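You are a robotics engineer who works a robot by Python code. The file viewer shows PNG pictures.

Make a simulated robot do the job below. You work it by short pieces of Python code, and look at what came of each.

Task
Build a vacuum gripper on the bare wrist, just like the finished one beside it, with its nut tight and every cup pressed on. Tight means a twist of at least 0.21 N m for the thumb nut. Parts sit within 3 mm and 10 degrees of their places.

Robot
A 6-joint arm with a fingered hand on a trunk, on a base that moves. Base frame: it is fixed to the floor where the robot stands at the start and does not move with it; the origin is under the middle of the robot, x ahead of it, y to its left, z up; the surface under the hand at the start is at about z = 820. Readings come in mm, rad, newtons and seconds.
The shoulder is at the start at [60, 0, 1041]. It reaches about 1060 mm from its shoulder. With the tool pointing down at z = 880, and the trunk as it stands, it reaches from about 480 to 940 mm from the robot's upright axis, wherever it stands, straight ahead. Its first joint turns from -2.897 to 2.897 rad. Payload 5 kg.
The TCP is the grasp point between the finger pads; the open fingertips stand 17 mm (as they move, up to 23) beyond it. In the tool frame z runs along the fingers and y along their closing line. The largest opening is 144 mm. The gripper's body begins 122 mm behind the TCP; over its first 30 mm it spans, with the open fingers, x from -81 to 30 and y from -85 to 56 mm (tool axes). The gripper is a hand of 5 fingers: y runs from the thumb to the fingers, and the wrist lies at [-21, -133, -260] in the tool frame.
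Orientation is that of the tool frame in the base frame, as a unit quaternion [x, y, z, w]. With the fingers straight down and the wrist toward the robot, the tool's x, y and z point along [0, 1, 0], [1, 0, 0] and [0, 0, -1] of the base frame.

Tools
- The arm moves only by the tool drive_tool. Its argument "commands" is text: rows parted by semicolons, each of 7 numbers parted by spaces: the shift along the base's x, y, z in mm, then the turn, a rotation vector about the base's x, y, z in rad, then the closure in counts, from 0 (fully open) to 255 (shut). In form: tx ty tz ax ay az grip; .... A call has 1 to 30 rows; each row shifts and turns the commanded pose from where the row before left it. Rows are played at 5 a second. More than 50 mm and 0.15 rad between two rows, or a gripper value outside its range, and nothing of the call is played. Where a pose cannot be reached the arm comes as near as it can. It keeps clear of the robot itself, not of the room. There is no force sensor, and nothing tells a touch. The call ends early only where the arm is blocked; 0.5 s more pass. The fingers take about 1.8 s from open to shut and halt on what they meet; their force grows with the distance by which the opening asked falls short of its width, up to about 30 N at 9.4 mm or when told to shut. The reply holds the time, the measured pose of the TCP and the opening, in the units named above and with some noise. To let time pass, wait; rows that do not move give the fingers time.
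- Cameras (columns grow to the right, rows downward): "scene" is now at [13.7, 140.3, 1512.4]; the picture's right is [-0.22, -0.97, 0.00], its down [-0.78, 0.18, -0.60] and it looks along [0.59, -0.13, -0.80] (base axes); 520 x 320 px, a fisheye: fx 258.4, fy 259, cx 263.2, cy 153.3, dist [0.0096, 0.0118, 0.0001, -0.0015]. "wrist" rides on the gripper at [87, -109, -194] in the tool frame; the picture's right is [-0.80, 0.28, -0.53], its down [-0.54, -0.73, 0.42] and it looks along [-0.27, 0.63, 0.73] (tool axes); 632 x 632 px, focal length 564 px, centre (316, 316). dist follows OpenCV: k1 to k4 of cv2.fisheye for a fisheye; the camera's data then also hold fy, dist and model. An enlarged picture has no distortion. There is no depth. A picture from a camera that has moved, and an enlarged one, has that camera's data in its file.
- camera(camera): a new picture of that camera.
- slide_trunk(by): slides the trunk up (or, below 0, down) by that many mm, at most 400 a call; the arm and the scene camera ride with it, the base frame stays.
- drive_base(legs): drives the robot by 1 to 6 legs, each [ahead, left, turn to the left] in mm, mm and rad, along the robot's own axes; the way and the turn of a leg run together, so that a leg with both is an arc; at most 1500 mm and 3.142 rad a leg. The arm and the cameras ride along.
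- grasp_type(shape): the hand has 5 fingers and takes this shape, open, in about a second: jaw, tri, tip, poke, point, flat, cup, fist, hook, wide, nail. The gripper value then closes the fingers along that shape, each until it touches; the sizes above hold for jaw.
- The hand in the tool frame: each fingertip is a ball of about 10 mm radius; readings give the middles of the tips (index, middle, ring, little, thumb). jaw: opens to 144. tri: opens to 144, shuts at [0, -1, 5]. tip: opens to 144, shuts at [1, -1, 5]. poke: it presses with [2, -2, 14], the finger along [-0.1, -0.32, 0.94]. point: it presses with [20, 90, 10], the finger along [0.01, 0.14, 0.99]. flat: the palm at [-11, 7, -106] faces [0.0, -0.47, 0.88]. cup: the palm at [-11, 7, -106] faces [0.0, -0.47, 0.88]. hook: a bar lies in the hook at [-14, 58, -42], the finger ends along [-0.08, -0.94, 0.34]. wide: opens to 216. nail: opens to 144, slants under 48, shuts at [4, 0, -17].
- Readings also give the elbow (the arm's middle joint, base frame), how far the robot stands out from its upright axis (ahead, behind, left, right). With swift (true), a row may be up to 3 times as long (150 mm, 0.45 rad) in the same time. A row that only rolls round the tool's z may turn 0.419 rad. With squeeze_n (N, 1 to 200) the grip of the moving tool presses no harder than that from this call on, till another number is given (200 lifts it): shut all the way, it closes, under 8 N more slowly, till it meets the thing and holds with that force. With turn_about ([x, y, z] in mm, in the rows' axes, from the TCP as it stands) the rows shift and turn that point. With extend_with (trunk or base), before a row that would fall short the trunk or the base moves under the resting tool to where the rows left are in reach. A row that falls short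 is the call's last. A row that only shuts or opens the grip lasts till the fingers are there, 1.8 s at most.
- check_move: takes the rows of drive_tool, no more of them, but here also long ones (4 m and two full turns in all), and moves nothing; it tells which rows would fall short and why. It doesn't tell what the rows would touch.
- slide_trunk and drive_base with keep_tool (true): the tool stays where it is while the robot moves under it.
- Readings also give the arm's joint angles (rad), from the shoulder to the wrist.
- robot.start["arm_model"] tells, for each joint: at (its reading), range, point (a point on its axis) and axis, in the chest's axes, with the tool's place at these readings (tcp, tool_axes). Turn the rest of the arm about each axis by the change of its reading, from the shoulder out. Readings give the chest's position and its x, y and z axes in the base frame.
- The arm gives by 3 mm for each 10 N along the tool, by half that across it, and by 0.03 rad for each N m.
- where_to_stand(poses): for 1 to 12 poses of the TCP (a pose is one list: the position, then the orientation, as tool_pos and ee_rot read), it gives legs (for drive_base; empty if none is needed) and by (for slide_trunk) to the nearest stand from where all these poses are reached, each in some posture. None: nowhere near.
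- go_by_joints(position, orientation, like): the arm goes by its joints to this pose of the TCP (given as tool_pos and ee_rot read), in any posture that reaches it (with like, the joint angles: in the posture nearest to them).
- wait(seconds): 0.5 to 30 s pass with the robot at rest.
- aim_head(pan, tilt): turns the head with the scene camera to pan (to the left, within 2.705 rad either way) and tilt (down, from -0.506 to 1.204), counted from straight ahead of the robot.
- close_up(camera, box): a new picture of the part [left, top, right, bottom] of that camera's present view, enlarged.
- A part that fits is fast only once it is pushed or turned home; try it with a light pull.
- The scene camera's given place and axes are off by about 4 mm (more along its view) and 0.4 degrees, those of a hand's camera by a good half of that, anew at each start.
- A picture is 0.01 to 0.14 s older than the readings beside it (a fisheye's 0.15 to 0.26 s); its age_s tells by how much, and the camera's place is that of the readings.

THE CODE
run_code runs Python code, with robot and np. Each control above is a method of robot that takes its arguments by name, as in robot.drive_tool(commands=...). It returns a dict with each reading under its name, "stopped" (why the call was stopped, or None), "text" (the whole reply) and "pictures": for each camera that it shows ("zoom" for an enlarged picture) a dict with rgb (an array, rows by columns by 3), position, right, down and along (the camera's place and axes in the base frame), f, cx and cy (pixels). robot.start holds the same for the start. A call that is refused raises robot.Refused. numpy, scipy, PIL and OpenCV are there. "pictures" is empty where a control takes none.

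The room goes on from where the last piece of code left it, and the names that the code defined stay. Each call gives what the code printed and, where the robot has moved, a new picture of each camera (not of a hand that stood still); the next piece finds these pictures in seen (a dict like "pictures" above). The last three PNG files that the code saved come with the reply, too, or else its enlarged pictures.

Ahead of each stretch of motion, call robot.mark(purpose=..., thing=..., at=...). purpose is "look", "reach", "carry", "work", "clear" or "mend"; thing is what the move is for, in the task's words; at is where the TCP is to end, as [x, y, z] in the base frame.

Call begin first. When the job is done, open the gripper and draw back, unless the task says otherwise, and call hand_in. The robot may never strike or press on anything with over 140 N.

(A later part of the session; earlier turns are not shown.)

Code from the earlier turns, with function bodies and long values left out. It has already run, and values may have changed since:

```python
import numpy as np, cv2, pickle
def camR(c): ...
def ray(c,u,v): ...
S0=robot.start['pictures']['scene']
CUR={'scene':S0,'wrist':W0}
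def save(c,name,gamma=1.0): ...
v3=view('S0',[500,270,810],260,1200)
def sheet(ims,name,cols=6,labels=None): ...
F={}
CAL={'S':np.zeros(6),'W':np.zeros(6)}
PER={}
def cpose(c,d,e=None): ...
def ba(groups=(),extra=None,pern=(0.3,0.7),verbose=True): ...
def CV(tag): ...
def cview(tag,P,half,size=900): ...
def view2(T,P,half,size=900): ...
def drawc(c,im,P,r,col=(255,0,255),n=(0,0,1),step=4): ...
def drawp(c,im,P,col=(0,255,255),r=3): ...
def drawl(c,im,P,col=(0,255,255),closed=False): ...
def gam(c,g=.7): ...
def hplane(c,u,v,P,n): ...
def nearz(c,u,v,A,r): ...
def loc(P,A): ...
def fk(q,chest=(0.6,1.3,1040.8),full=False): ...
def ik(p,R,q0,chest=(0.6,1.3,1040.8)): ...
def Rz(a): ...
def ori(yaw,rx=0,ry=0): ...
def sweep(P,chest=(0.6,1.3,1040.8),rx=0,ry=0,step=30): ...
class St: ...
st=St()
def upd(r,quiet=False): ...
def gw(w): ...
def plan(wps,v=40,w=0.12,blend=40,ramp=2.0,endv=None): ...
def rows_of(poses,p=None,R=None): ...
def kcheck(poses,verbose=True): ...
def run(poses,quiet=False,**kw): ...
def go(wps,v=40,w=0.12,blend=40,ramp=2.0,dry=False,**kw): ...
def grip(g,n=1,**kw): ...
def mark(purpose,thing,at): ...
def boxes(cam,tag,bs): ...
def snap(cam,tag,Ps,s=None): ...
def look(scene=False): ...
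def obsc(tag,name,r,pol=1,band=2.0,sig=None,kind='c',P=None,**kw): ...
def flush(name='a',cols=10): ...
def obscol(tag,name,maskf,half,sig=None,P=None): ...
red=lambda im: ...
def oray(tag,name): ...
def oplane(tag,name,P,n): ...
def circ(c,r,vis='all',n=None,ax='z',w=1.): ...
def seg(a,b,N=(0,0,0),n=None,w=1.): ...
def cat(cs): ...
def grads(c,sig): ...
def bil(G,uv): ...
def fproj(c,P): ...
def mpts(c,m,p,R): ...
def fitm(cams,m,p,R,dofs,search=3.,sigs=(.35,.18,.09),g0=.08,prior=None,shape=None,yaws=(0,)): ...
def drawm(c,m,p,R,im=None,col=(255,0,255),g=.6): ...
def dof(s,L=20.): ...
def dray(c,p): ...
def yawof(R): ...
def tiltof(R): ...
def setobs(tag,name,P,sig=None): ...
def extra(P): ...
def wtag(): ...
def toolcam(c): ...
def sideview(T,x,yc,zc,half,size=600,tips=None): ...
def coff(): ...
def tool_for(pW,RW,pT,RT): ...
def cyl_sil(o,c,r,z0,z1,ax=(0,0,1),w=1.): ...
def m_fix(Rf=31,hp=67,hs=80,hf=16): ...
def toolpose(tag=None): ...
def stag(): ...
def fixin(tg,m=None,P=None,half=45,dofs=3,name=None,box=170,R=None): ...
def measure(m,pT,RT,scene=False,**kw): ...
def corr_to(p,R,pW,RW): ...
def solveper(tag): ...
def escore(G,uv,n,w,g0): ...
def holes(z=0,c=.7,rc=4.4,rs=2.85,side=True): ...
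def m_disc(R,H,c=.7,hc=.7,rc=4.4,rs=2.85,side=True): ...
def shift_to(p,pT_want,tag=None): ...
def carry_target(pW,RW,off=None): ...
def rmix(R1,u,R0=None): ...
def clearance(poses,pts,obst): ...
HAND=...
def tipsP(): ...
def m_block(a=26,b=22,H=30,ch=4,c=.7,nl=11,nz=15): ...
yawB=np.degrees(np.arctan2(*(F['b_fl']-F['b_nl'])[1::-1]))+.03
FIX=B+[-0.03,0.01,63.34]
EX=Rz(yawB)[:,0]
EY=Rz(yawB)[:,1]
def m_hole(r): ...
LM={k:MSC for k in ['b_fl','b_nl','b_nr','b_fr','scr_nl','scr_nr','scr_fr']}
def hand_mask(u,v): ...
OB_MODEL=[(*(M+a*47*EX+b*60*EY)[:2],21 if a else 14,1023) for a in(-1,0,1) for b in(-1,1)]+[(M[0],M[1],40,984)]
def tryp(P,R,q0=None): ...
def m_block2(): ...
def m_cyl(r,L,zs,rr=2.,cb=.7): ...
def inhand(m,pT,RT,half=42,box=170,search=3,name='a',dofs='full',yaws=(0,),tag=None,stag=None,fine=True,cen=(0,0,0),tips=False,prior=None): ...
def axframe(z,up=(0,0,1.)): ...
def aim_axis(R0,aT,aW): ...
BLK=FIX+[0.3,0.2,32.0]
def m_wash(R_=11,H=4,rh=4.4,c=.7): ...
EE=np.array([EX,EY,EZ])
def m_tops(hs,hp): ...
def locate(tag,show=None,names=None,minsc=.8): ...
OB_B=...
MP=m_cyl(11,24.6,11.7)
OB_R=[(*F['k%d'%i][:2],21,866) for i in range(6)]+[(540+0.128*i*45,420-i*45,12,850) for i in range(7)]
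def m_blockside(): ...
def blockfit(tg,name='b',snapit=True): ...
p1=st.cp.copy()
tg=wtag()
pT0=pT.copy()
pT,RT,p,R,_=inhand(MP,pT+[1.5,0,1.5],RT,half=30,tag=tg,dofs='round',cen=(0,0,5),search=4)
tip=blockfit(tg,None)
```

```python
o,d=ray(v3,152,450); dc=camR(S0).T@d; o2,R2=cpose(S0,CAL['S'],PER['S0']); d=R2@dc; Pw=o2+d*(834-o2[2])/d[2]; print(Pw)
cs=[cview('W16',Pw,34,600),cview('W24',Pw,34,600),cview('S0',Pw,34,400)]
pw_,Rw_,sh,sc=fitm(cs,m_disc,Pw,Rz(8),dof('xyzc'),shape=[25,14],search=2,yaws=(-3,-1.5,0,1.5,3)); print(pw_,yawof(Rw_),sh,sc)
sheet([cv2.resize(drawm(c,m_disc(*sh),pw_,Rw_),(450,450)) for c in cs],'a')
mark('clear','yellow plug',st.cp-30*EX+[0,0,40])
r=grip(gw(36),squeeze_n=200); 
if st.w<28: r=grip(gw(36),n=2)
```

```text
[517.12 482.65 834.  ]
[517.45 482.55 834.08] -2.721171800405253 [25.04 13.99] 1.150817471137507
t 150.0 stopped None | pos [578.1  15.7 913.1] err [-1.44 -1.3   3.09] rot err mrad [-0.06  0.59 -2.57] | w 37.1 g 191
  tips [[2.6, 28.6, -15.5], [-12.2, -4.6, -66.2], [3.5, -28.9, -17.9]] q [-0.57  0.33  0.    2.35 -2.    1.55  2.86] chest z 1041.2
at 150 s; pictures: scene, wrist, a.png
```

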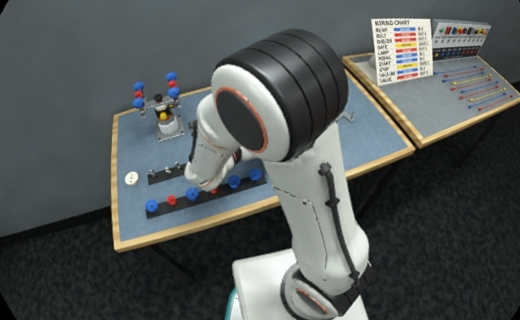

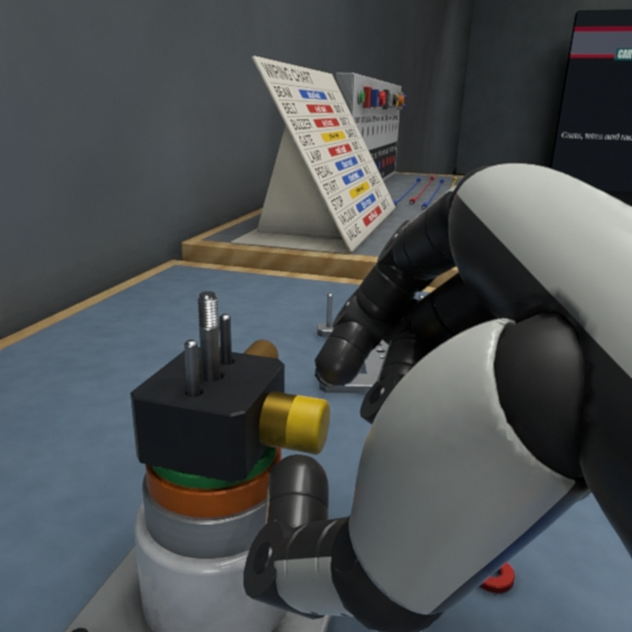

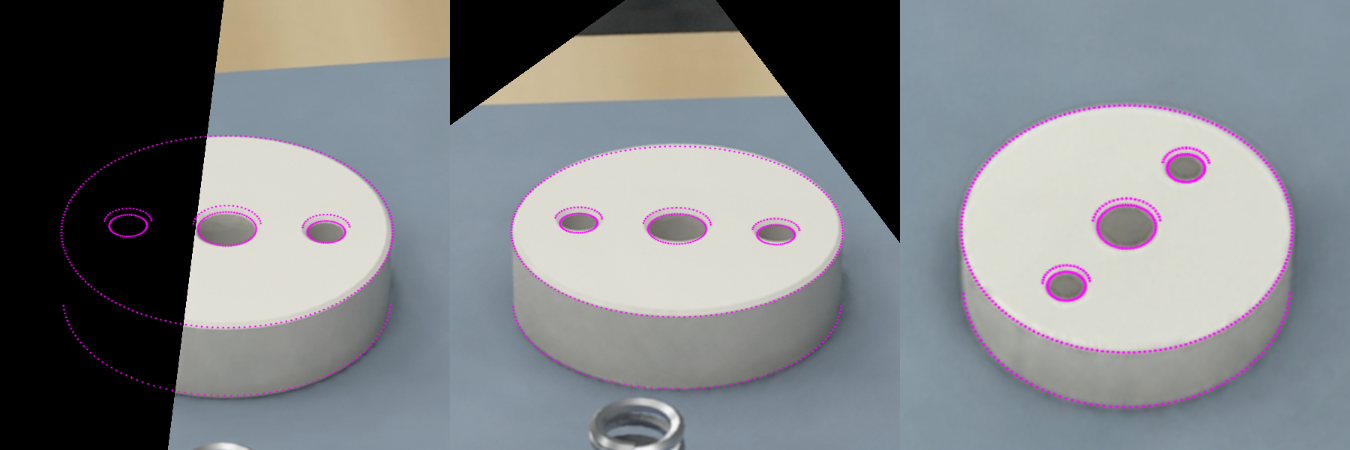

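```python
MWh=m_disc(25,14)
Rg=ori(-2.7,0,0); gp=pw_-Rg@[1.5,-0.5,-13]
OB_B+=[(*(FIX-36*EX)[:2],13,934)]
wp=[(st.cp-22*EX+[0,0,12],None,gw(36)),([535,120,975],rmix(Rg,.35),gw(56)),(gp+[0,-60,90],Rg,None),(gp+[1,1,-1]+[0,0,30],None,None)]
poses=plan(wp,v=[15,35,42,25],w=.14,blend=[12,60,50]); poses=[(a,b,gw(36) if i<4 else gw(56)) for i,(a,b,g) in enumerate(poses)]; kcheck(poses)
print(clearance(poses[3:],HAND+tipsP(),OB_B+OB_R),clearance(poses,HAND,OB_MODEL))
mark('reach','white spacer',gp)
r=run(poses); print(r['fingertips'])
tp,tR=toolpose()
pT,RT,p,R,tg=inhand(MWh,st.cR.T@(pw_-st.p),st.cR.T@Rw_,half=38,box=160,dofs='yaw',fine=False)
```

```text
rows 19 min joint margin 0.12 max dq 0.17 unreached 0 end q [-0.96  0.54  0.    1.67 -1.08  0.87  1.37]
(np.float64(21.1), 'row', 0, 'obst', 6, 'pt', (np.float64(2.6), np.float64(28.6), np.float64(-15.5), 14)) (np.float64(64.8), 'row', 13, 'obst', 1, 'pt', (5, 55, -35, 12))
t 154.3 stopped None | pos [515.4 479.9 850.6] err [-3.48 -2.13  0.52] rot err mrad [-1.38  1.44 -0.96] | w 55.7 g 156
  tips [[1.0, 37.7, -9.3], [-12.2, -4.6, -66.2], [1.1, -39.1, -9.8]] q [-0.96  0.53  0.    1.69 -1.08  0.87  1.38] chest z 1041.0
[[1.0, 37.7, -9.3], [-12.2, -4.6, -66.2], [-35.6, -10.1, -78.7], [-51.9, -11.8, -88.0], [1.1, -39.1, -9.8]]
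W58 tool [518.53 480.27 850.76] | part [518.97 482.54 834.53] yaw -2.48 axis [-0.  0.  1.] score 1.35 | in tool [ 2.29  0.33 16.23] turned deg [-0.   -0.   -0.27]
at 154 s; pictures: scene, wrist, a.png
```

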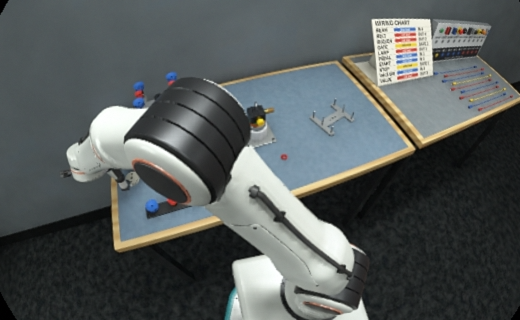

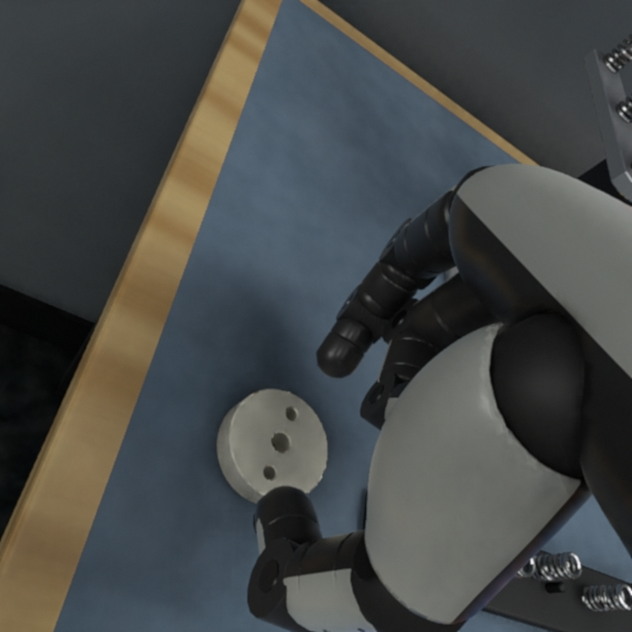

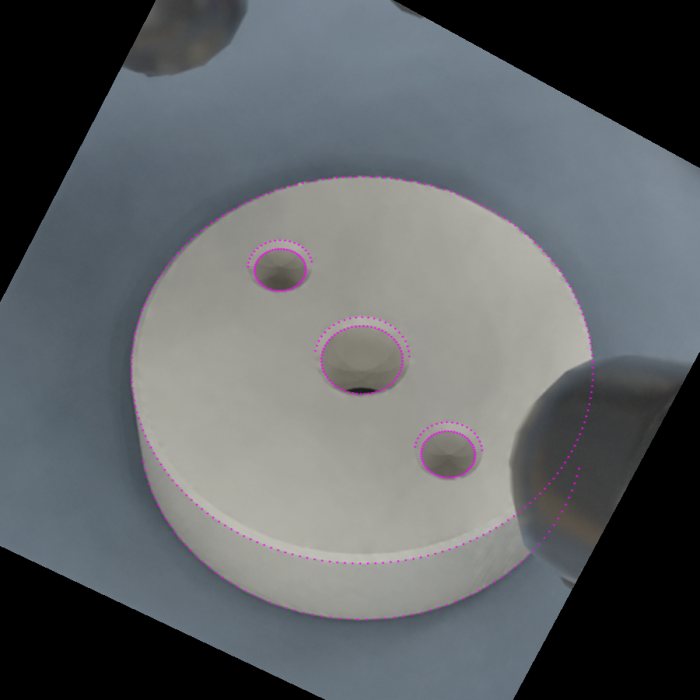

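```python
cp=shift_to(p,[1.7,-0.3,-8.5]); print(cp-st.cp)
poses=plan([(cp+[0,0,8],None,None),(cp,None,None)],v=[12,6],blend=4)
poses+=[(cp,st.cR,gw(52)),(cp+[0,0,-3],st.cR,gw(52)),(cp+[0,0,-5.5],st.cR,gw(52))]
r=run(poses)
r=grip(255,squeeze_n=7)
pT,RT,p,R,tg=inhand(MWh,np.array([1.7,-.3,-14]),RT,half=38,box=160,dofs='full',fine=False,name=None)
mark('carry','white spacer',[FIX[0],FIX[1],938])
r=run([(st.cp,st.cR,255)]+plan([(st.cp+[0,0,28],None,None)],v=8))
pT,RT,p,R,tg=inhand(MWh,pT,RT,half=38,box=160,dofs='full',fine=False)
```

```text
[  0.66   0.55 -24.73]
t 156.5 stopped None | pos [517.8 481.9 820.6] err [-1.74 -0.68  0.75] rot err mrad [ 0.   -0.   -0.96] | w 51.3 g 163
  tips [[1.7, 35.8, -13.7], [-12.2, -4.6, -66.2], [1.0, -37.1, -14.5]] q [-0.96  0.58  0.    1.69 -1.11  0.83  1.45] chest z 1040.9
t 157.6 stopped None | pos [517.7 481.9 821. ] err [-1.84 -0.68  1.15] rot err mrad [-1.38  1.44 -0.96] | w 41.4 g 255
  tips [[2.5, 31.9, -14.7], [-12.1, -6.3, -75.5], [1.4, -33.2, -17.1]] q [-0.96  0.58  0.    1.69 -1.11  0.83  1.45] chest z 1041.0
W59 tool [517.83 481.4  820.75] | part [517.55 481.34 834.36] yaw -2.05 axis [-0.02 -0.    1.  ] score 1.12 | in tool [ -0.08  -0.29 -13.61] turned deg [-1.35  0.06 -0.37]
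t 159.3 stopped None | pos [516.4 482.  848.5] err [-3.14 -0.58  0.65] rot err mrad [ 0.   -0.   -0.96] | w 41.0 g 255
  tips [[1.8, 31.2, -16.4], [-11.7, -3.3, -83.2], [1.4, -33.2, -17.1]] q [-0.96  0.53  0.    1.68 -1.08  0.87  1.38] chest z 1040.9
W60 tool [517.87 481.65 847.9 ] | part [517.21 481.74 860.98] yaw -2.12 axis [-0.08 -0.01  1.  ] score 1.00 | in tool [  0.06  -0.66 -13.08] turned deg [-3.12  0.5   0.  ]
at 159 s; pictures: scene, wrist, a.png
```

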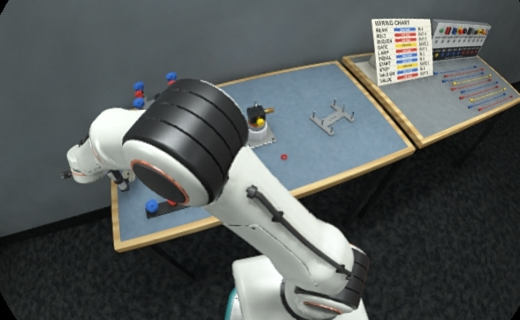

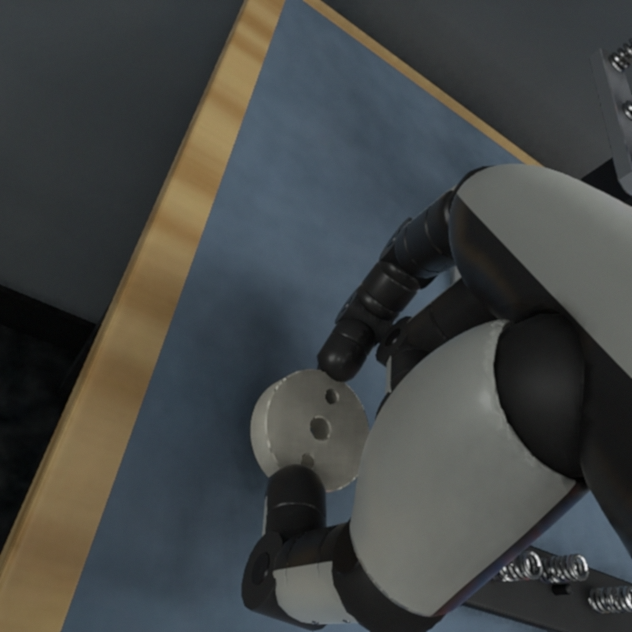

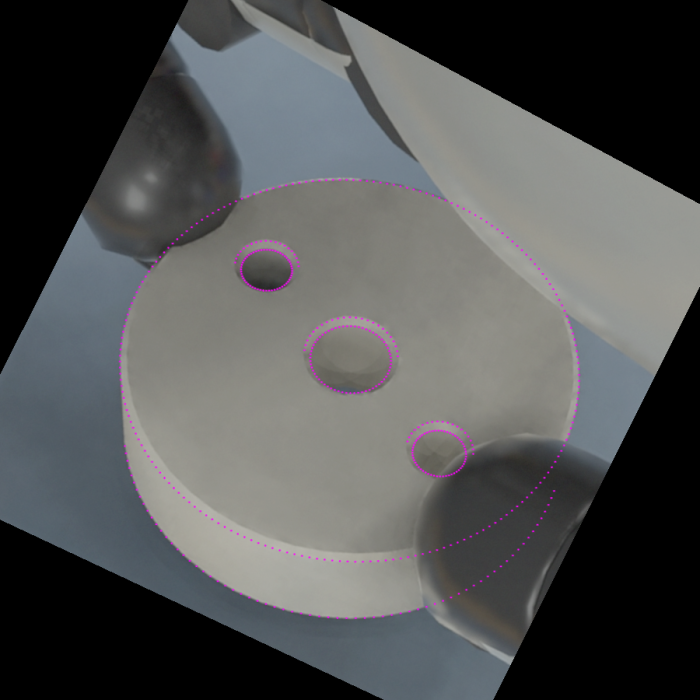

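```python
cp,cR=carry_target([FIX[0],FIX[1],997],Rz(yawB+90),off=np.array([1.5,1.5,-1.5]))
wp=[([520,420,935],rmix(cR,.1),None),([545,170,1000],rmix(cR,.7),None),(cp+[0,0,4],cR,None),(cp,None,None)]
poses=plan(wp,v=[25,35,25,5],w=.11,blend=[60,60,5],ramp=3); kcheck(poses)
DS=[(0,0,0,0),(25,0,0,1),(-25,0,0,1),(0,25,0,1),(0,-25,0,1)]
print(clearance(poses,HAND+tipsP()+DS,OB_B+OB_R),clearance(poses,HAND,OB_MODEL))
r=run(poses); r=robot.wait(seconds=0.5); upd(r,True)
pT,RT,p,R,tg=measure(MWh,pT,RT,half=38,box=160,fine=False,scene=True); print('offset top',p-FIX,'bottom',p+R@[0,0,-14]-FIX,tiltof(R))
```

```text
rows 24 min joint margin 0.52 max dq 0.39 unreached 0 end q [ 0.13  0.45  0.    1.44  0.03  1.72 -2.48]
(np.float64(8.4), 'row', 23, 'obst', 2, 'pt', (0, 0, 0, 0)) (np.float64(62.5), 'row', 6, 'obst', 1, 'pt', (5, 55, -35, 12))
t 164.3 stopped None | pos [615.   28.  984.1] err [-0.7  -2.44  1.69] rot err mrad [1.27 2.45 3.08] | w 41.0 g 255
  tips [[1.8, 31.2, -16.4], [-11.7, -3.3, -83.2], [1.4, -33.2, -17.1]] q [ 0.14  0.45  0.    1.44  0.03  1.73 -2.49] chest z 1040.7
W61 located by ['b_nl', 'b_nr'] per [-0.73  0.2  -0.18 -0.37 -1.42 -0.  ] chi2 3.0
S11 located by ['b_fl', 'b_nl', 'b_nr', 'scr_nl', 'scr_nr', 'scr_fr', 'washt'] per [ 0.01  0.03 -0.04 -0.09 -0.06  0.12] chi2 1.7
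W61 tool [615.81  29.85 984.32] | part [615.93  30.86 996.94] yaw 97.53 axis [0.   0.01 1.  ] score 1.14 | in tool [ -0.36  -0.02 -12.66] turned deg [ 0.58  0.23 -0.11]
offset top [  1.96   1.58 106.45] bottom [ 1.92  1.4  92.45] [0.16 0.72]
at 165 s; pictures: scene, wrist, a.png
```

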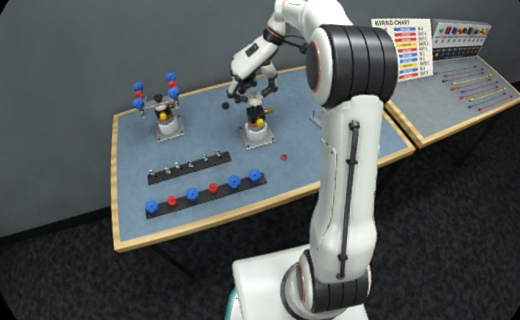

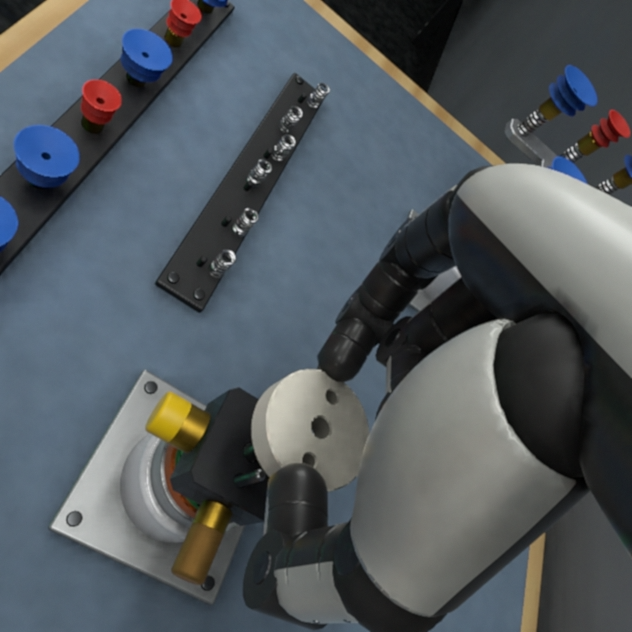

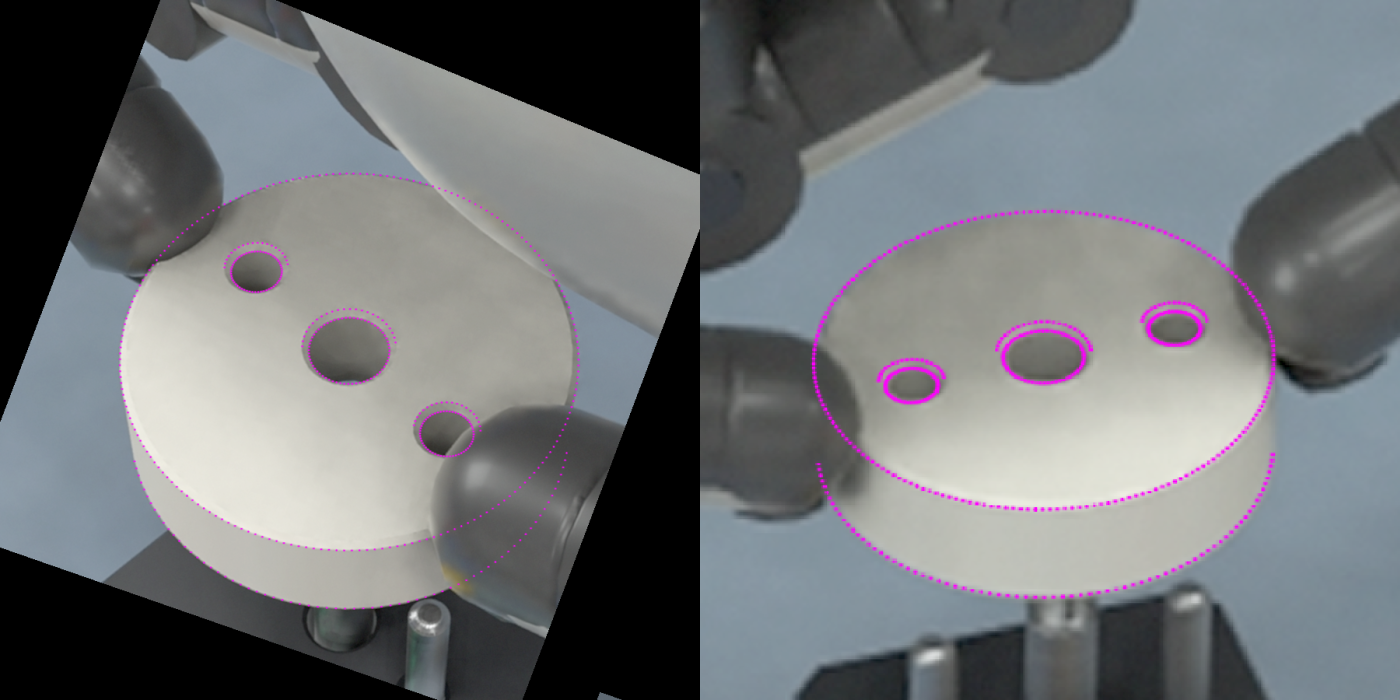

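```python
cp,cR=corr_to(p,R,FIX+[0,0,99.5],Rz(yawB+90)); print(cp-st.cp)
r=go([(cp,cR,None)],v=4,w=.02)
pT,RT,p,R,tg=measure(MWh,pT,RT,half=38,box=150,fine=False,name=None); e=p+R@[0,0,-14]-FIX; print('bottom',e,tiltof(R))
if np.hypot(*e[:2])<1.6:
    d=np.array([-e[0],-e[1],0])*.85
    r=go([(st.cp+d+[0,0,-1.5],None,None),(st.cp+d+[0,0,-24],None,None)],v=4,blend=1)
    pT0=pT.copy(); pT,RT,p,R,tg=measure(MWh,pT,RT,half=38,box=150,fine=False); print('top',p-FIX,tiltof(R),'slip',pT-pT0)
```

```text
[-1.93 -1.42 -6.96]
t 165.8 stopped None | pos [610.9  28.2 977.3] err [-2.87 -0.82  1.85] rot err mrad [-3.2   3.74  7.11] | w 41.1 g 255
  tips [[1.9, 33.1, -15.4], [-11.7, -3.3, -83.2], [1.4, -32.3, -17.3]] q [ 0.14  0.45  0.    1.45  0.04  1.71 -2.5 ] chest z 1040.6
W62 located by ['b_nl', 'b_nr'] per [ 0.15  1.22  0.29 -2.    0.21 -0.91] chi2 7.8
W62 tool [613.73  28.09 977.33] | part [613.83  28.95 990.11] yaw 97.44 axis [0.   0.01 1.  ] score 1.31 | in tool [ -0.34  -0.08 -12.81] turned deg [ 0.27 -0.    0.09]
bottom [-0.16 -0.46 85.62] [0.11 0.51]
t 167.9 stopped None | pos [612.4  28.5 954.1] err [-1.51 -0.91  2.65] rot err mrad [-3.2   3.74  7.11] | w 41.1 g 255
  tips [[1.9, 33.1, -15.4], [-11.7, -3.3, -83.2], [1.4, -32.3, -17.3]] q [ 0.14  0.47  0.    1.49  0.07  1.65 -2.5 ] chest z 1040.7
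W63 located by ['b_nl', 'b_nr'] per [-0.54  0.22 -0.64 -0.22 -1.25 -0.27] chi2 3.4
W63 tool [614.14  28.63 952.72] | part [614.23  29.41 965.48] yaw 97.53 axis [0.02 0.01 1.  ] score 1.19 | in tool [ -0.33  -0.12 -12.77] turned deg [ 0.09  1.1  -0.18]
top [ 0.27  0.13 74.99] [1.21 0.64] slip [ 0.01 -0.04  0.03]
at 168 s; pictures: scene, wrist, a.png
```

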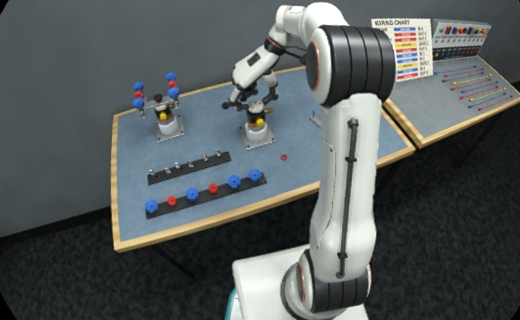

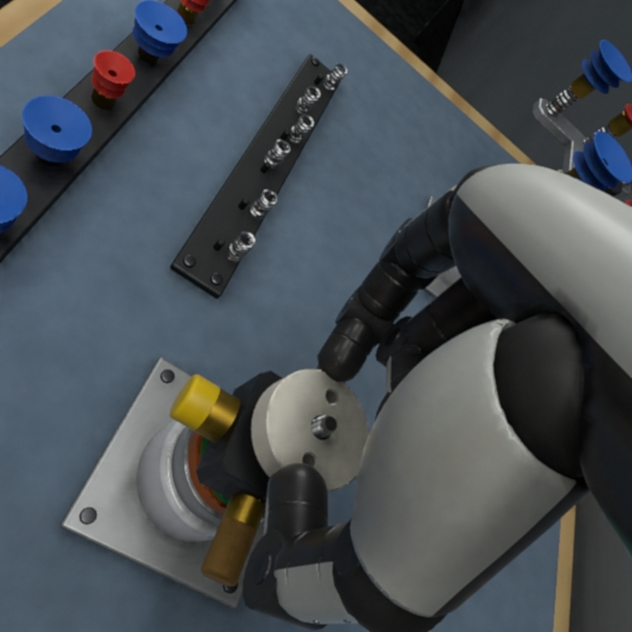

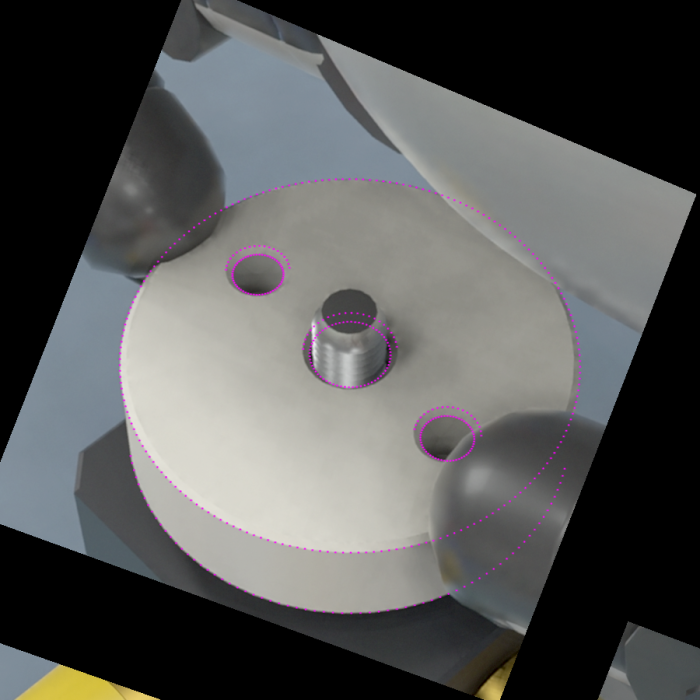

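```python
r=go([(st.cp+[0,0,-13.8],None,None)],v=6)
pT,RT,p,R,tg=measure(MWh,pT,RT,half=38,box=150,fine=False,name=None); print('top',p-FIX,tiltof(R))
mark('clear','white spacer',st.cp+[0,0,55])
r=grip(gw(54),squeeze_n=200)
if st.w<51: r=grip(gw(54),n=2)
def m_frame(bw=15,aw=10,al=60,H=8,hp=30,ch=5,px=60,py=47):
    poly=np.array([(px-aw,bw),(-px+aw,bw),(-px+aw,al-ch),(-px+aw-ch,al),(-px-aw+ch,al),(-px-aw,al-ch),(-px-aw,-al+ch),(-px-aw+ch,-al),(-px+aw-ch,-al),(-px+aw,-al+ch),(-px+aw,-bw),(px-aw,-bw),(px-aw,-al+ch),(px-aw+ch,-al),(px+aw-ch,-al),(px+aw,-al+ch),(px+aw,al-ch),(px+aw-ch,al),(px-aw+ch,al),(px-aw,al-ch)],float)
    base=holes()
    for i in range(len(poly)):
        A,Bq=poly[i],poly[(i+1)%len(poly)]; t=(Bq-A)/np.linalg.norm(Bq-A); n=(t[1],-t[0],0)
        base+=[seg([*A,-.7],[*Bq,-.7]),seg([*A,-H+.7],[*Bq,-H+.7],n,w=.6)]
    base=cat(base)
    def m(o):
        cs=[base]
        for x in(-px,px):
            for y in(-py,0,py): cs+=cyl_sil(o,[x,y,0],2.5,0,hp-1.3)+[circ([x,y,hp],1.2,'far',n=24)]
        return cat(cs)
    return m
Pf=F['fr_c']+[0,0,.7]; yf=np.degrees(np.arctan2(*(F['fr_l']-F['fr_r'])[1::-1])); print(Pf,yf)
cs=[cview('W32',Pf+[0,0,8],100,1000),cview('S1',Pf+[0,0,8],100,700),cview('W0',Pf+[0,0,8],100,1000)]
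pfr,Rfr,sh,sc=fitm(cs,m_frame,Pf,Rz(yf),dof('xyz')+dof('c',60),shape=[15,9,58,7,28,5],search=0,sigs=(1.,.5,.25,.12)); print(pfr,yawof(Rfr),sh,sc)
save(drawm(cs[0],m_frame(*sh),pfr,Rfr),'a')
```

```text
t 169.1 stopped None | pos [614.3  27.6 940. ] err [ 0.39 -1.81  2.35] rot err mrad [-3.2   3.74  7.11] | w 41.1 g 255
  tips [[1.9, 33.1, -15.4], [-11.7, -3.3, -83.2], [1.4, -32.3, -17.3]] q [ 0.14  0.48  0.    1.5   0.09  1.62 -2.5 ] chest z 1040.7
W64 located by ['b_nl', 'b_nr'] per [-0.22  0.48 -0.03 -0.83 -0.32 -0.08] chi2 1.3
W64 tool [614.32  28.44 939.3 ] | part [614.68  29.98 950.82] yaw 97.07 axis [ 0.01 -0.01  1.  ] score 1.06 | in tool [ -0.67   0.64 -11.6 ] turned deg [-1.2  -0.8   0.55]
top [ 0.72  0.7  60.33] [ 0.53 -0.55]
t 170.6 stopped None | pos [613.   27.4 939.3] err [-0.91 -2.01  1.65] rot err mrad [-3.2   3.74  7.11] | w 54.2 g 159
  tips [[0.8, 38.5, -9.6], [-12.2, -5.3, -67.6], [0.5, -38.4, -12.0]] q [ 0.14  0.48  0.    1.5   0.09  1.62 -2.5 ] chest z 1040.7
[ 627.42 -270.34  827.28] 114.2047889735218
[ 627.46 -270.41  827.18] 114.21737888645582 [18.04 11.13 58.91  1.42 32.16  4.88] 1.0934810680338005
at 171 s; pictures: scene, wrist, a.png
```

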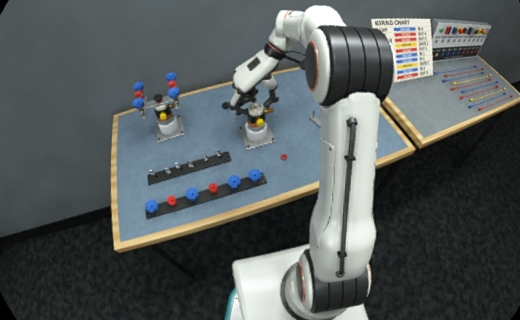

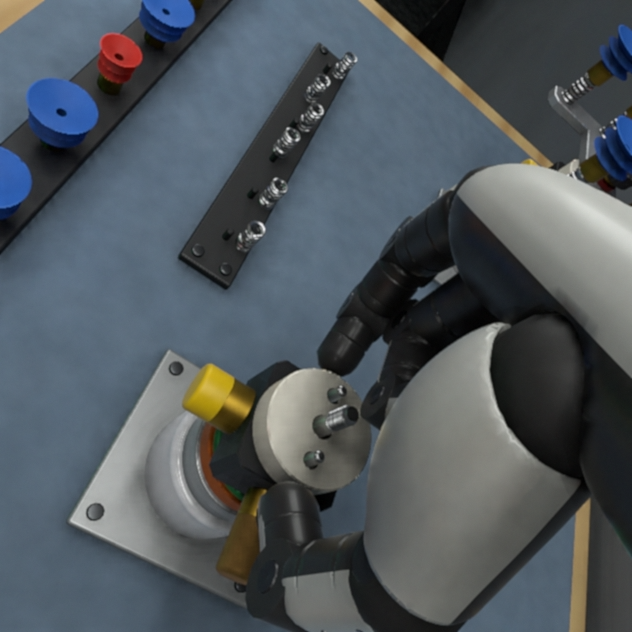

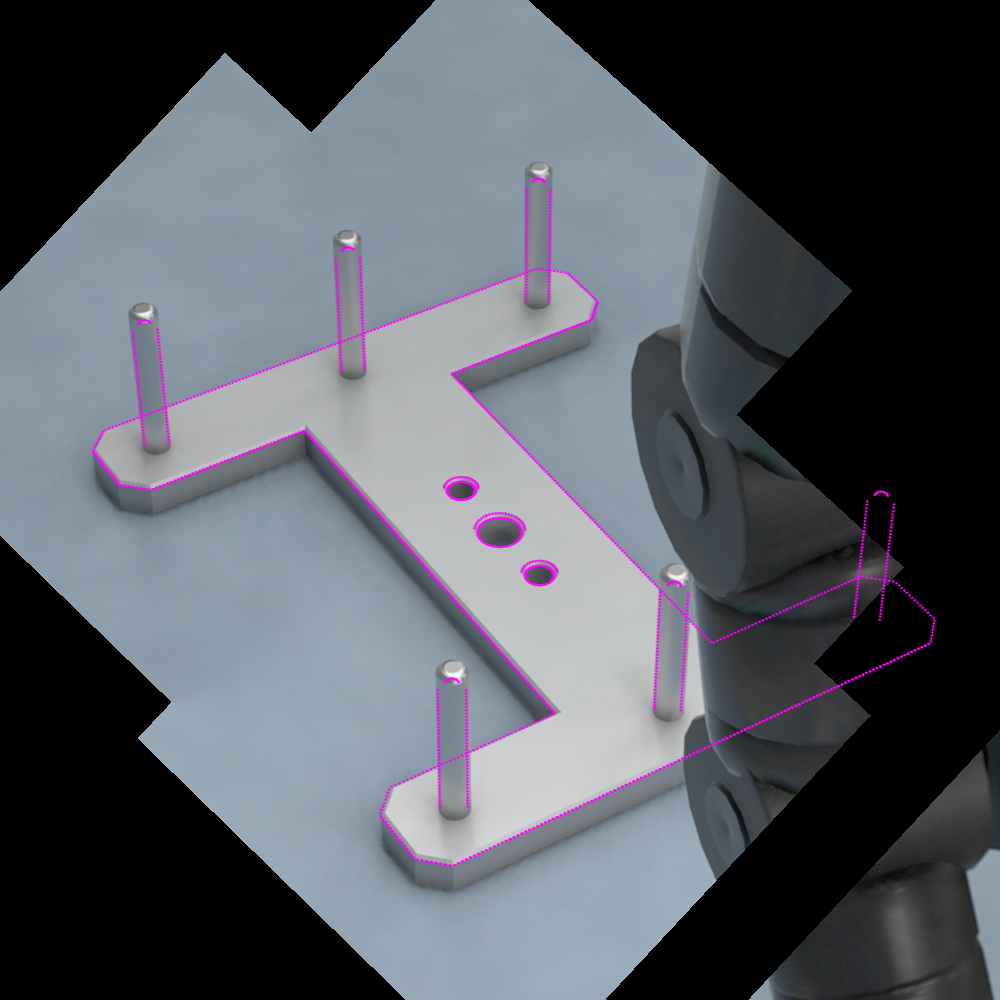

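```python
pfr,Rfr,sh,sc=fitm(cs,m_frame,pfr,Rfr,dof('xyz')+dof('c',60),shape=[18,11,59,7,36,5],search=0,sigs=(.4,.2,.12)); print(pfr,yawof(Rfr),sh,sc)
MFr=m_frame(18,11,59,7,sh[4],5); HP=sh[4]
for k in ['fr_l','fr_r','fr_c']: LM.pop(k,None)
Rg=ori(yawof(Rfr)-90,0,-3); gT=np.array([2.3,-0.3,-11.]); gp=pfr-Rg@gT
OB_B=[(*(FIX+s*15*EY)[:2],3,960) for s in(-1,1)]+[(FIX[0],FIX[1],4,974),(FIX[0],FIX[1],33,952),(FIX[0],FIX[1],38,875),(*(FIX-43*EY)[:2],18,931),(*(FIX-36*EX)[:2],13,934)]
wp=[(st.cp+[0,0,48],None,None),([622,-130,985],rmix(Rg,.7),gw(46)),(gp+[1.5,1.5,-1]+[0,0,75],Rg,None),(gp+[1.5,1.5,-1]+[0,0,24],None,None)]
poses=plan(wp,v=[20,35,35,20],w=.14,blend=[15,50,30]); poses=[(a,b,gw(54) if i<5 else gw(45)) for i,(a,b,g) in enumerate(poses)]; kcheck(poses)
print(clearance(poses[3:],HAND+tipsP(),OB_B))
mark('reach','frame',gp)
r=run(poses); print(r['fingertips'])
pT,RT,p,R,tg=inhand(MFr,st.cR.T@(pfr-st.p),st.cR.T@Rfr,half=75,box=330,dofs='yaw',fine=True)
```

```text
[ 627.51 -270.38  827.19] 114.2700749756054 [18.04 11.13 59.05  8.99 37.13  4.88] 1.0316411356361879
rows 19 min joint margin 0.51 max dq 0.09 unreached 0 end q [ 0.64  0.54  0.    1.7   0.66  0.83 -1.92]
(np.float64(4.8), 'row', 1, 'obst', 2, 'pt', (np.float64(0.8), np.float64(38.5), np.float64(-9.6), 14))
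t 175.5 stopped None | pos [ 628.1 -274.5  841.9] err [-2.36 -3.12  2.57] rot err mrad [3.04 0.4  2.87] | w 41.1 g 175
  tips [[2.3, 33.0, -15.8], [-12.5, -5.6, -67.4], [1.6, -33.8, -17.9]] q [ 0.64  0.54  0.    1.7   0.65  0.85 -1.93] chest z 1041.2
[[2.3, 33.0, -15.8], [-12.5, -5.6, -67.4], [-35.3, -10.3, -79.4], [-52.0, -11.6, -87.8], [1.6, -33.8, -17.9]]
W65 tool [ 631.24 -274.16  841.87] | part [ 628.29 -269.93  828.59] yaw 114.43 axis [ 0. -0.  1.] score 0.68 | in tool [ 5.72 -0.93 13.01] turned deg [0.   0.   0.07]
at 176 s; pictures: scene, wrist, a.png
```

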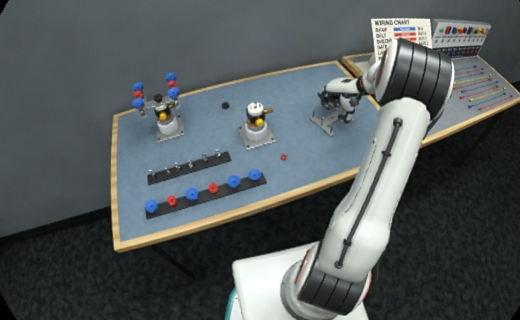

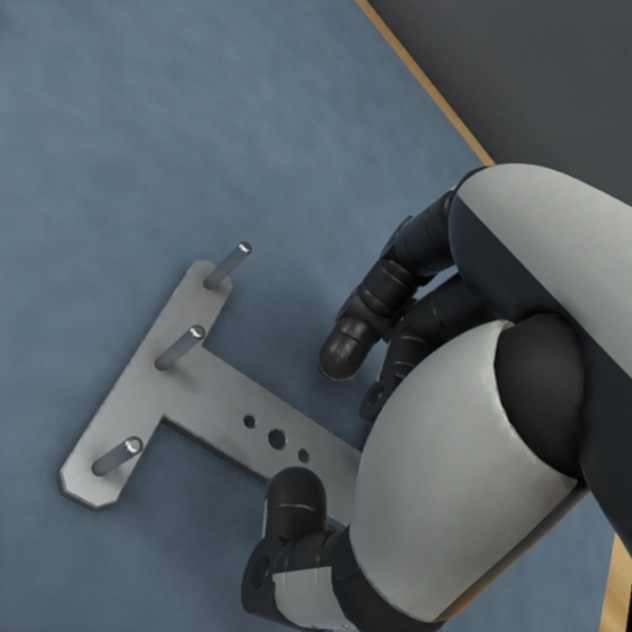

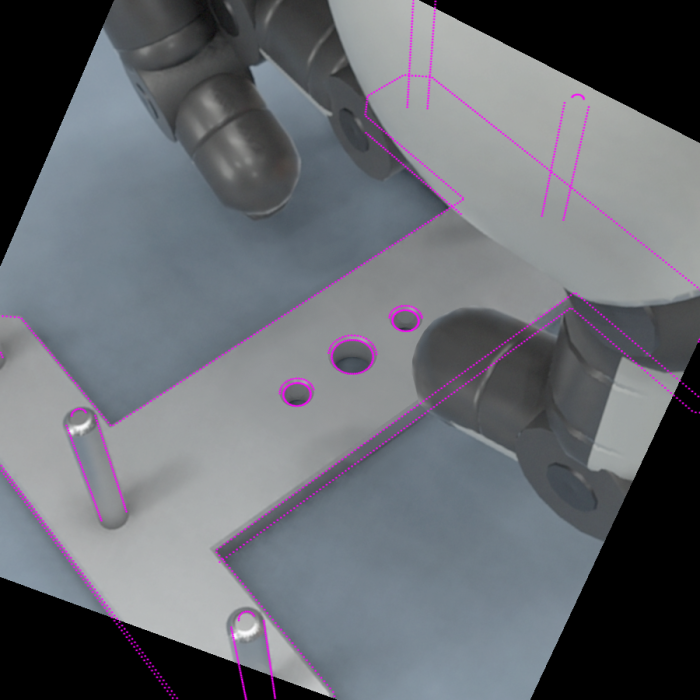

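```python
import inspect
look(True)
print(st.tips)
c=cview('W65',p,110,900)
im=drawm(c,MFr,p,R)
from PIL import Image
Image.fromarray(CUR['wrist']['rgb']).save('a.png')
Image.fromarray(cv2.resize(CUR['scene']['rgb'],None,fx=2,fy=2,interpolation=cv2.INTER_CUBIC)).save('b.png')
sheet([im],'c')
cp=shift_to(p,[2.3,-0.3,-11]); print(cp, st.cp, toolpose())
print(HAND)
print(OB_B)
```

```text
[[  2.3  33.  -15.8]
 [-12.5  -5.6 -67.4]
 [-35.3 -10.3 -79.4]
 [-52.  -11.6 -87.8]
 [  1.6 -33.8 -17.9]]
[ 628.96 -269.62  815.18] [ 630.46 -271.38  839.33] (array([ 631.24, -274.16,  841.87]), array([[-0.41,  0.91,  0.02],
       [ 0.91,  0.41, -0.05],
       [-0.05, -0.  , -1.  ]]))
[(87, -109, -194, 35), (60, -95, -190, 25), (30, -80, -185, 35), (-21, -133, -260, 60), (-21, -76, -184, 48), (-21, -35, -140, 50), (0, -55, -110, 32), (0, -65, -60, 15), (0, -68, -25, 14), (-20, 25, -110, 30), (-55, 15, -110, 30), (5, 50, -70, 13), (5, 55, -35, 12), (-12, 42, -45, 11), (-12, 5, -45, 11), (-36, 38, -55, 11), (-58, 30, -65, 11), (-36, 0, -55, 11), (-55, 0, -65, 11)]
[(np.float64(615.8719337767179), np.float64(14.402052435335714), 3, 960), (np.float64(612.05848752148), np.float64(44.15869249530235), 3, 960), (np.float64(613.9652106490989), np.float64(29.28037246531903), 4, 974), (np.float64(613.9652106490989), np.float64(29.28037246531903), 33, 952), (np.float64(613.9652106490989), np.float64(29.28037246531903), 38, 875), (np.float64(619.4311502816067), np.float64(-13.370811620633145), 18, 931), (np.float64(578.257242577139), np.float64(24.704236959033423), 13, 934)]
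at 176 s; pictures: a.png, b.png, c.png
```

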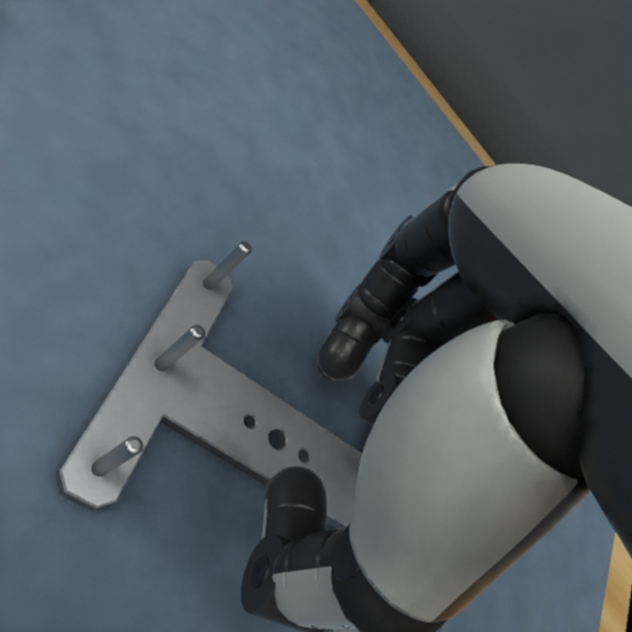

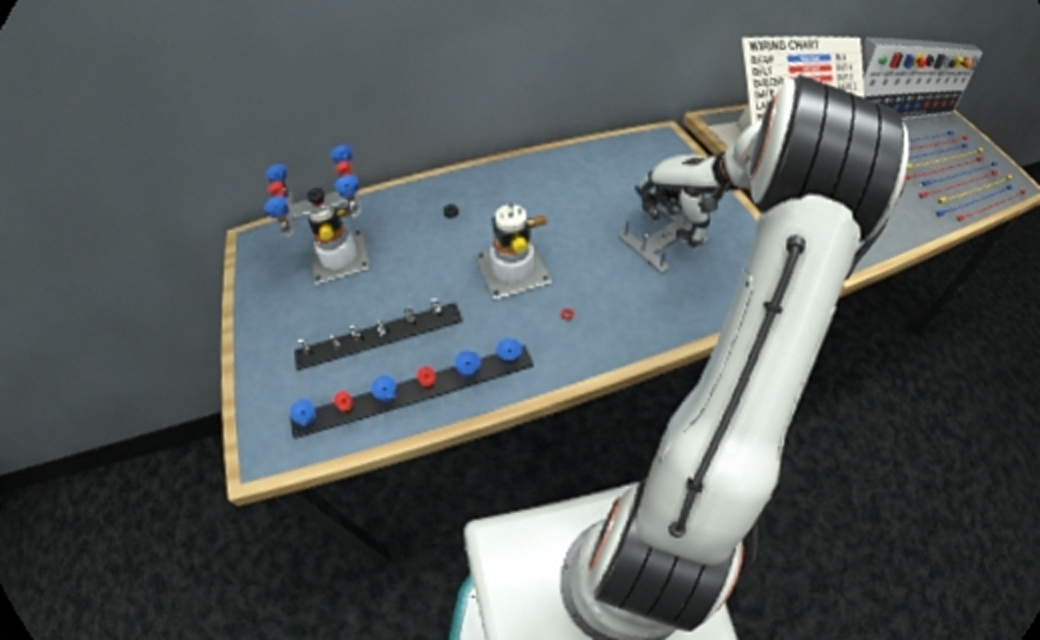

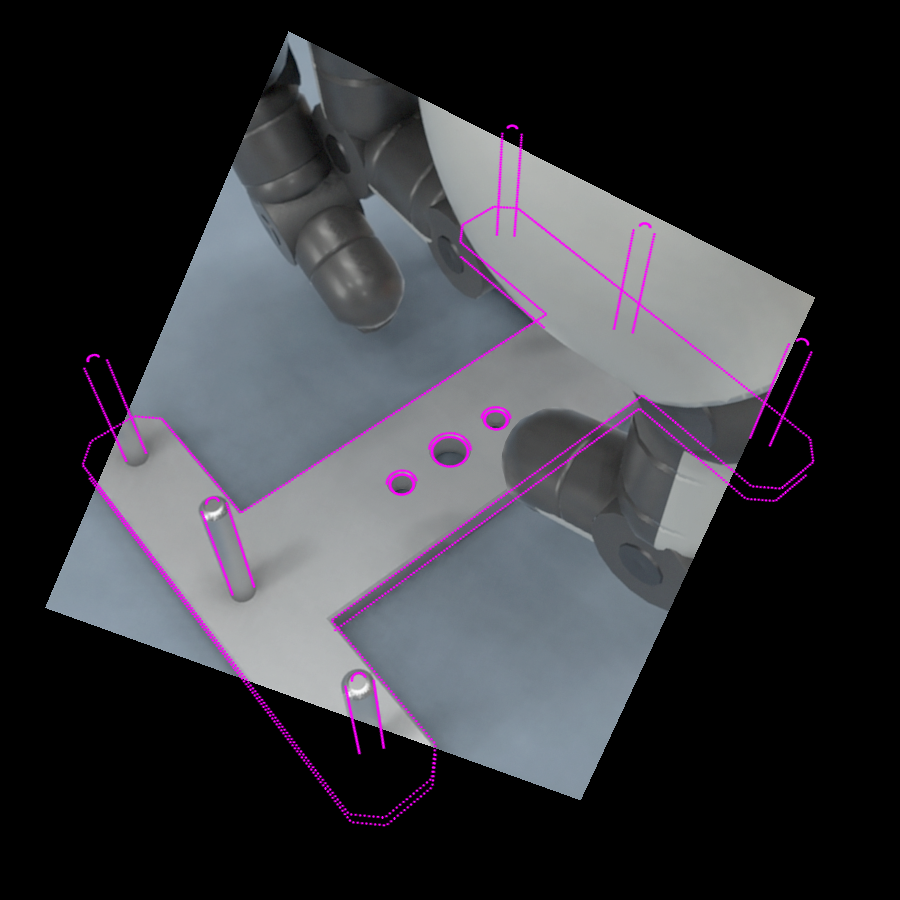

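```python
cp=shift_to(p,[2.3,-0.3,-11]); 
r=go([(cp,st.cR,175)],v=9)
look()
pT,RT,p,R,tg=measure(MFr,np.array([2.3,-.3,-11]),RT,half=90,box=280,dofs='yaw',tips=True)
print(st.tips,st.w)
```

```text
t 176.9 stopped None | pos [ 627.3 -272.2  815.9] err [-1.66 -2.58  0.72] rot err mrad [3.04 0.4  2.87] | w 41.1 g 175
  tips [[2.3, 33.0, -15.8], [-12.5, -5.6, -67.4], [1.6, -33.8, -17.9]] q [ 0.64  0.57  0.    1.72  0.71  0.81 -1.98] chest z 1041.2
W66 located by [] per [0. 0. 0. 0. 0. 0.] chi2 0.0
W66 tool [ 628.01 -270.02  815.92] | part [ 627.47 -268.18  828.25] yaw 114.40 axis [ 0. -0.  1.] score 0.59 | in tool [  1.3    0.28 -12.41] turned deg [0. 0. 0.]
[[  2.3  33.  -15.8]
 [-12.5  -5.6 -67.4]
 [-35.3 -10.3 -79.4]
 [-52.  -11.6 -87.8]
 [  1.6 -33.8 -17.9]] 41.1
at 177 s; pictures: scene, wrist, a.png
```

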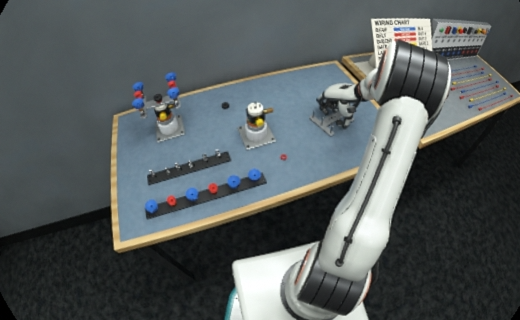

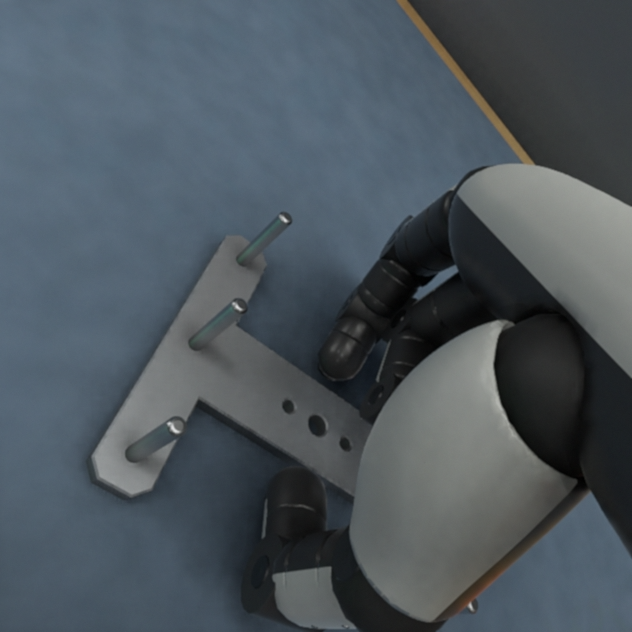

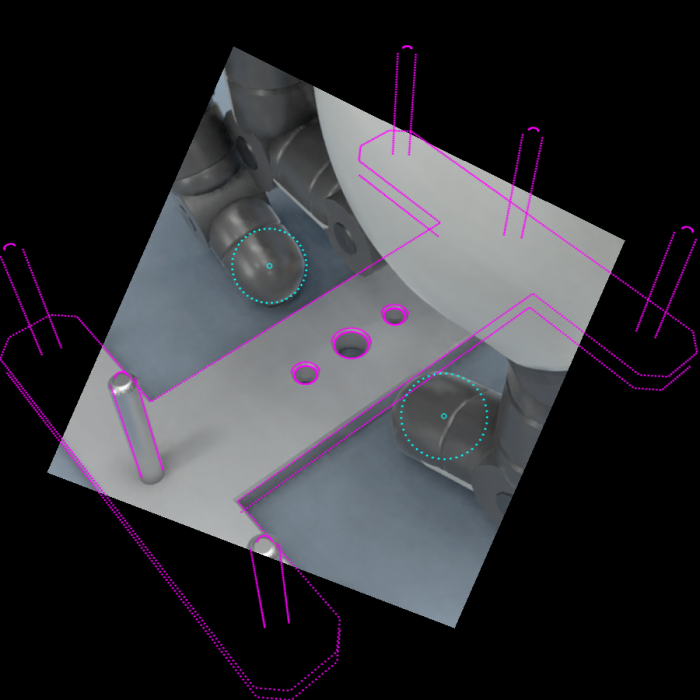

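```python
r=grip(255,1,squeeze_n=10)
print(st.tips,st.w)
mark('carry','frame',FIX+[0,0,60])
r=go([(st.cp+[0,0,24],st.cR,255)],v=8)
look()
pT,RT,p,R,tg=measure(MFr,pT,RT,half=90,box=280,dofs='full',tips=True)
print(st.tips,st.w)
```

```text
t 178.4 stopped None | pos [ 627.1 -273.1  818.3] err [-1.86 -3.48  3.12] rot err mrad [3.04 0.4  2.87] | w 28.5 g 255
  tips [[2.5, 24.4, -15.3], [-12.6, -4.5, -76.1], [3.5, -27.9, -18.4]] q [ 0.64  0.57  0.    1.72  0.71  0.81 -1.97] chest z 1041.2
[[  2.5  24.4 -15.3]
 [-12.6  -4.5 -76.1]
 [-35.4  -8.9 -85.9]
 [-52.4 -10.  -94.8]
 [  3.5 -27.9 -18.4]] 28.5
t 179.9 stopped None | pos [ 627.3 -271.7  840.1] err [-1.66 -2.08  0.92] rot err mrad [3.09 0.37 1.19] | w 26.8 g 255
  tips [[3.0, 22.7, -16.3], [-11.8, -2.4, -82.3], [2.7, -27.1, -16.6]] q [ 0.64  0.53  0.    1.71  0.66  0.84 -1.93] chest z 1041.1
W67 located by [] per [0. 0. 0. 0. 0. 0.] chi2 0.0
W67 tool [ 628.36 -272.05  839.78] | part [ 629.42 -270.95  841.34] yaw 115.78 axis [-0.06  0.    1.  ] score 0.40 | in tool [ 0.48  1.43 -1.59] turned deg [-3.3  -1.69 -1.26]
[[   3.    22.7  -16.3]
 [ -11.8   -2.4  -82.3]
 [ -36.3   -6.6  -91.5]
 [ -53.2   -7.3 -100. ]
 [   2.7  -27.1  -16.6]] 26.8
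at 180 s; pictures: scene, wrist, a.png
```

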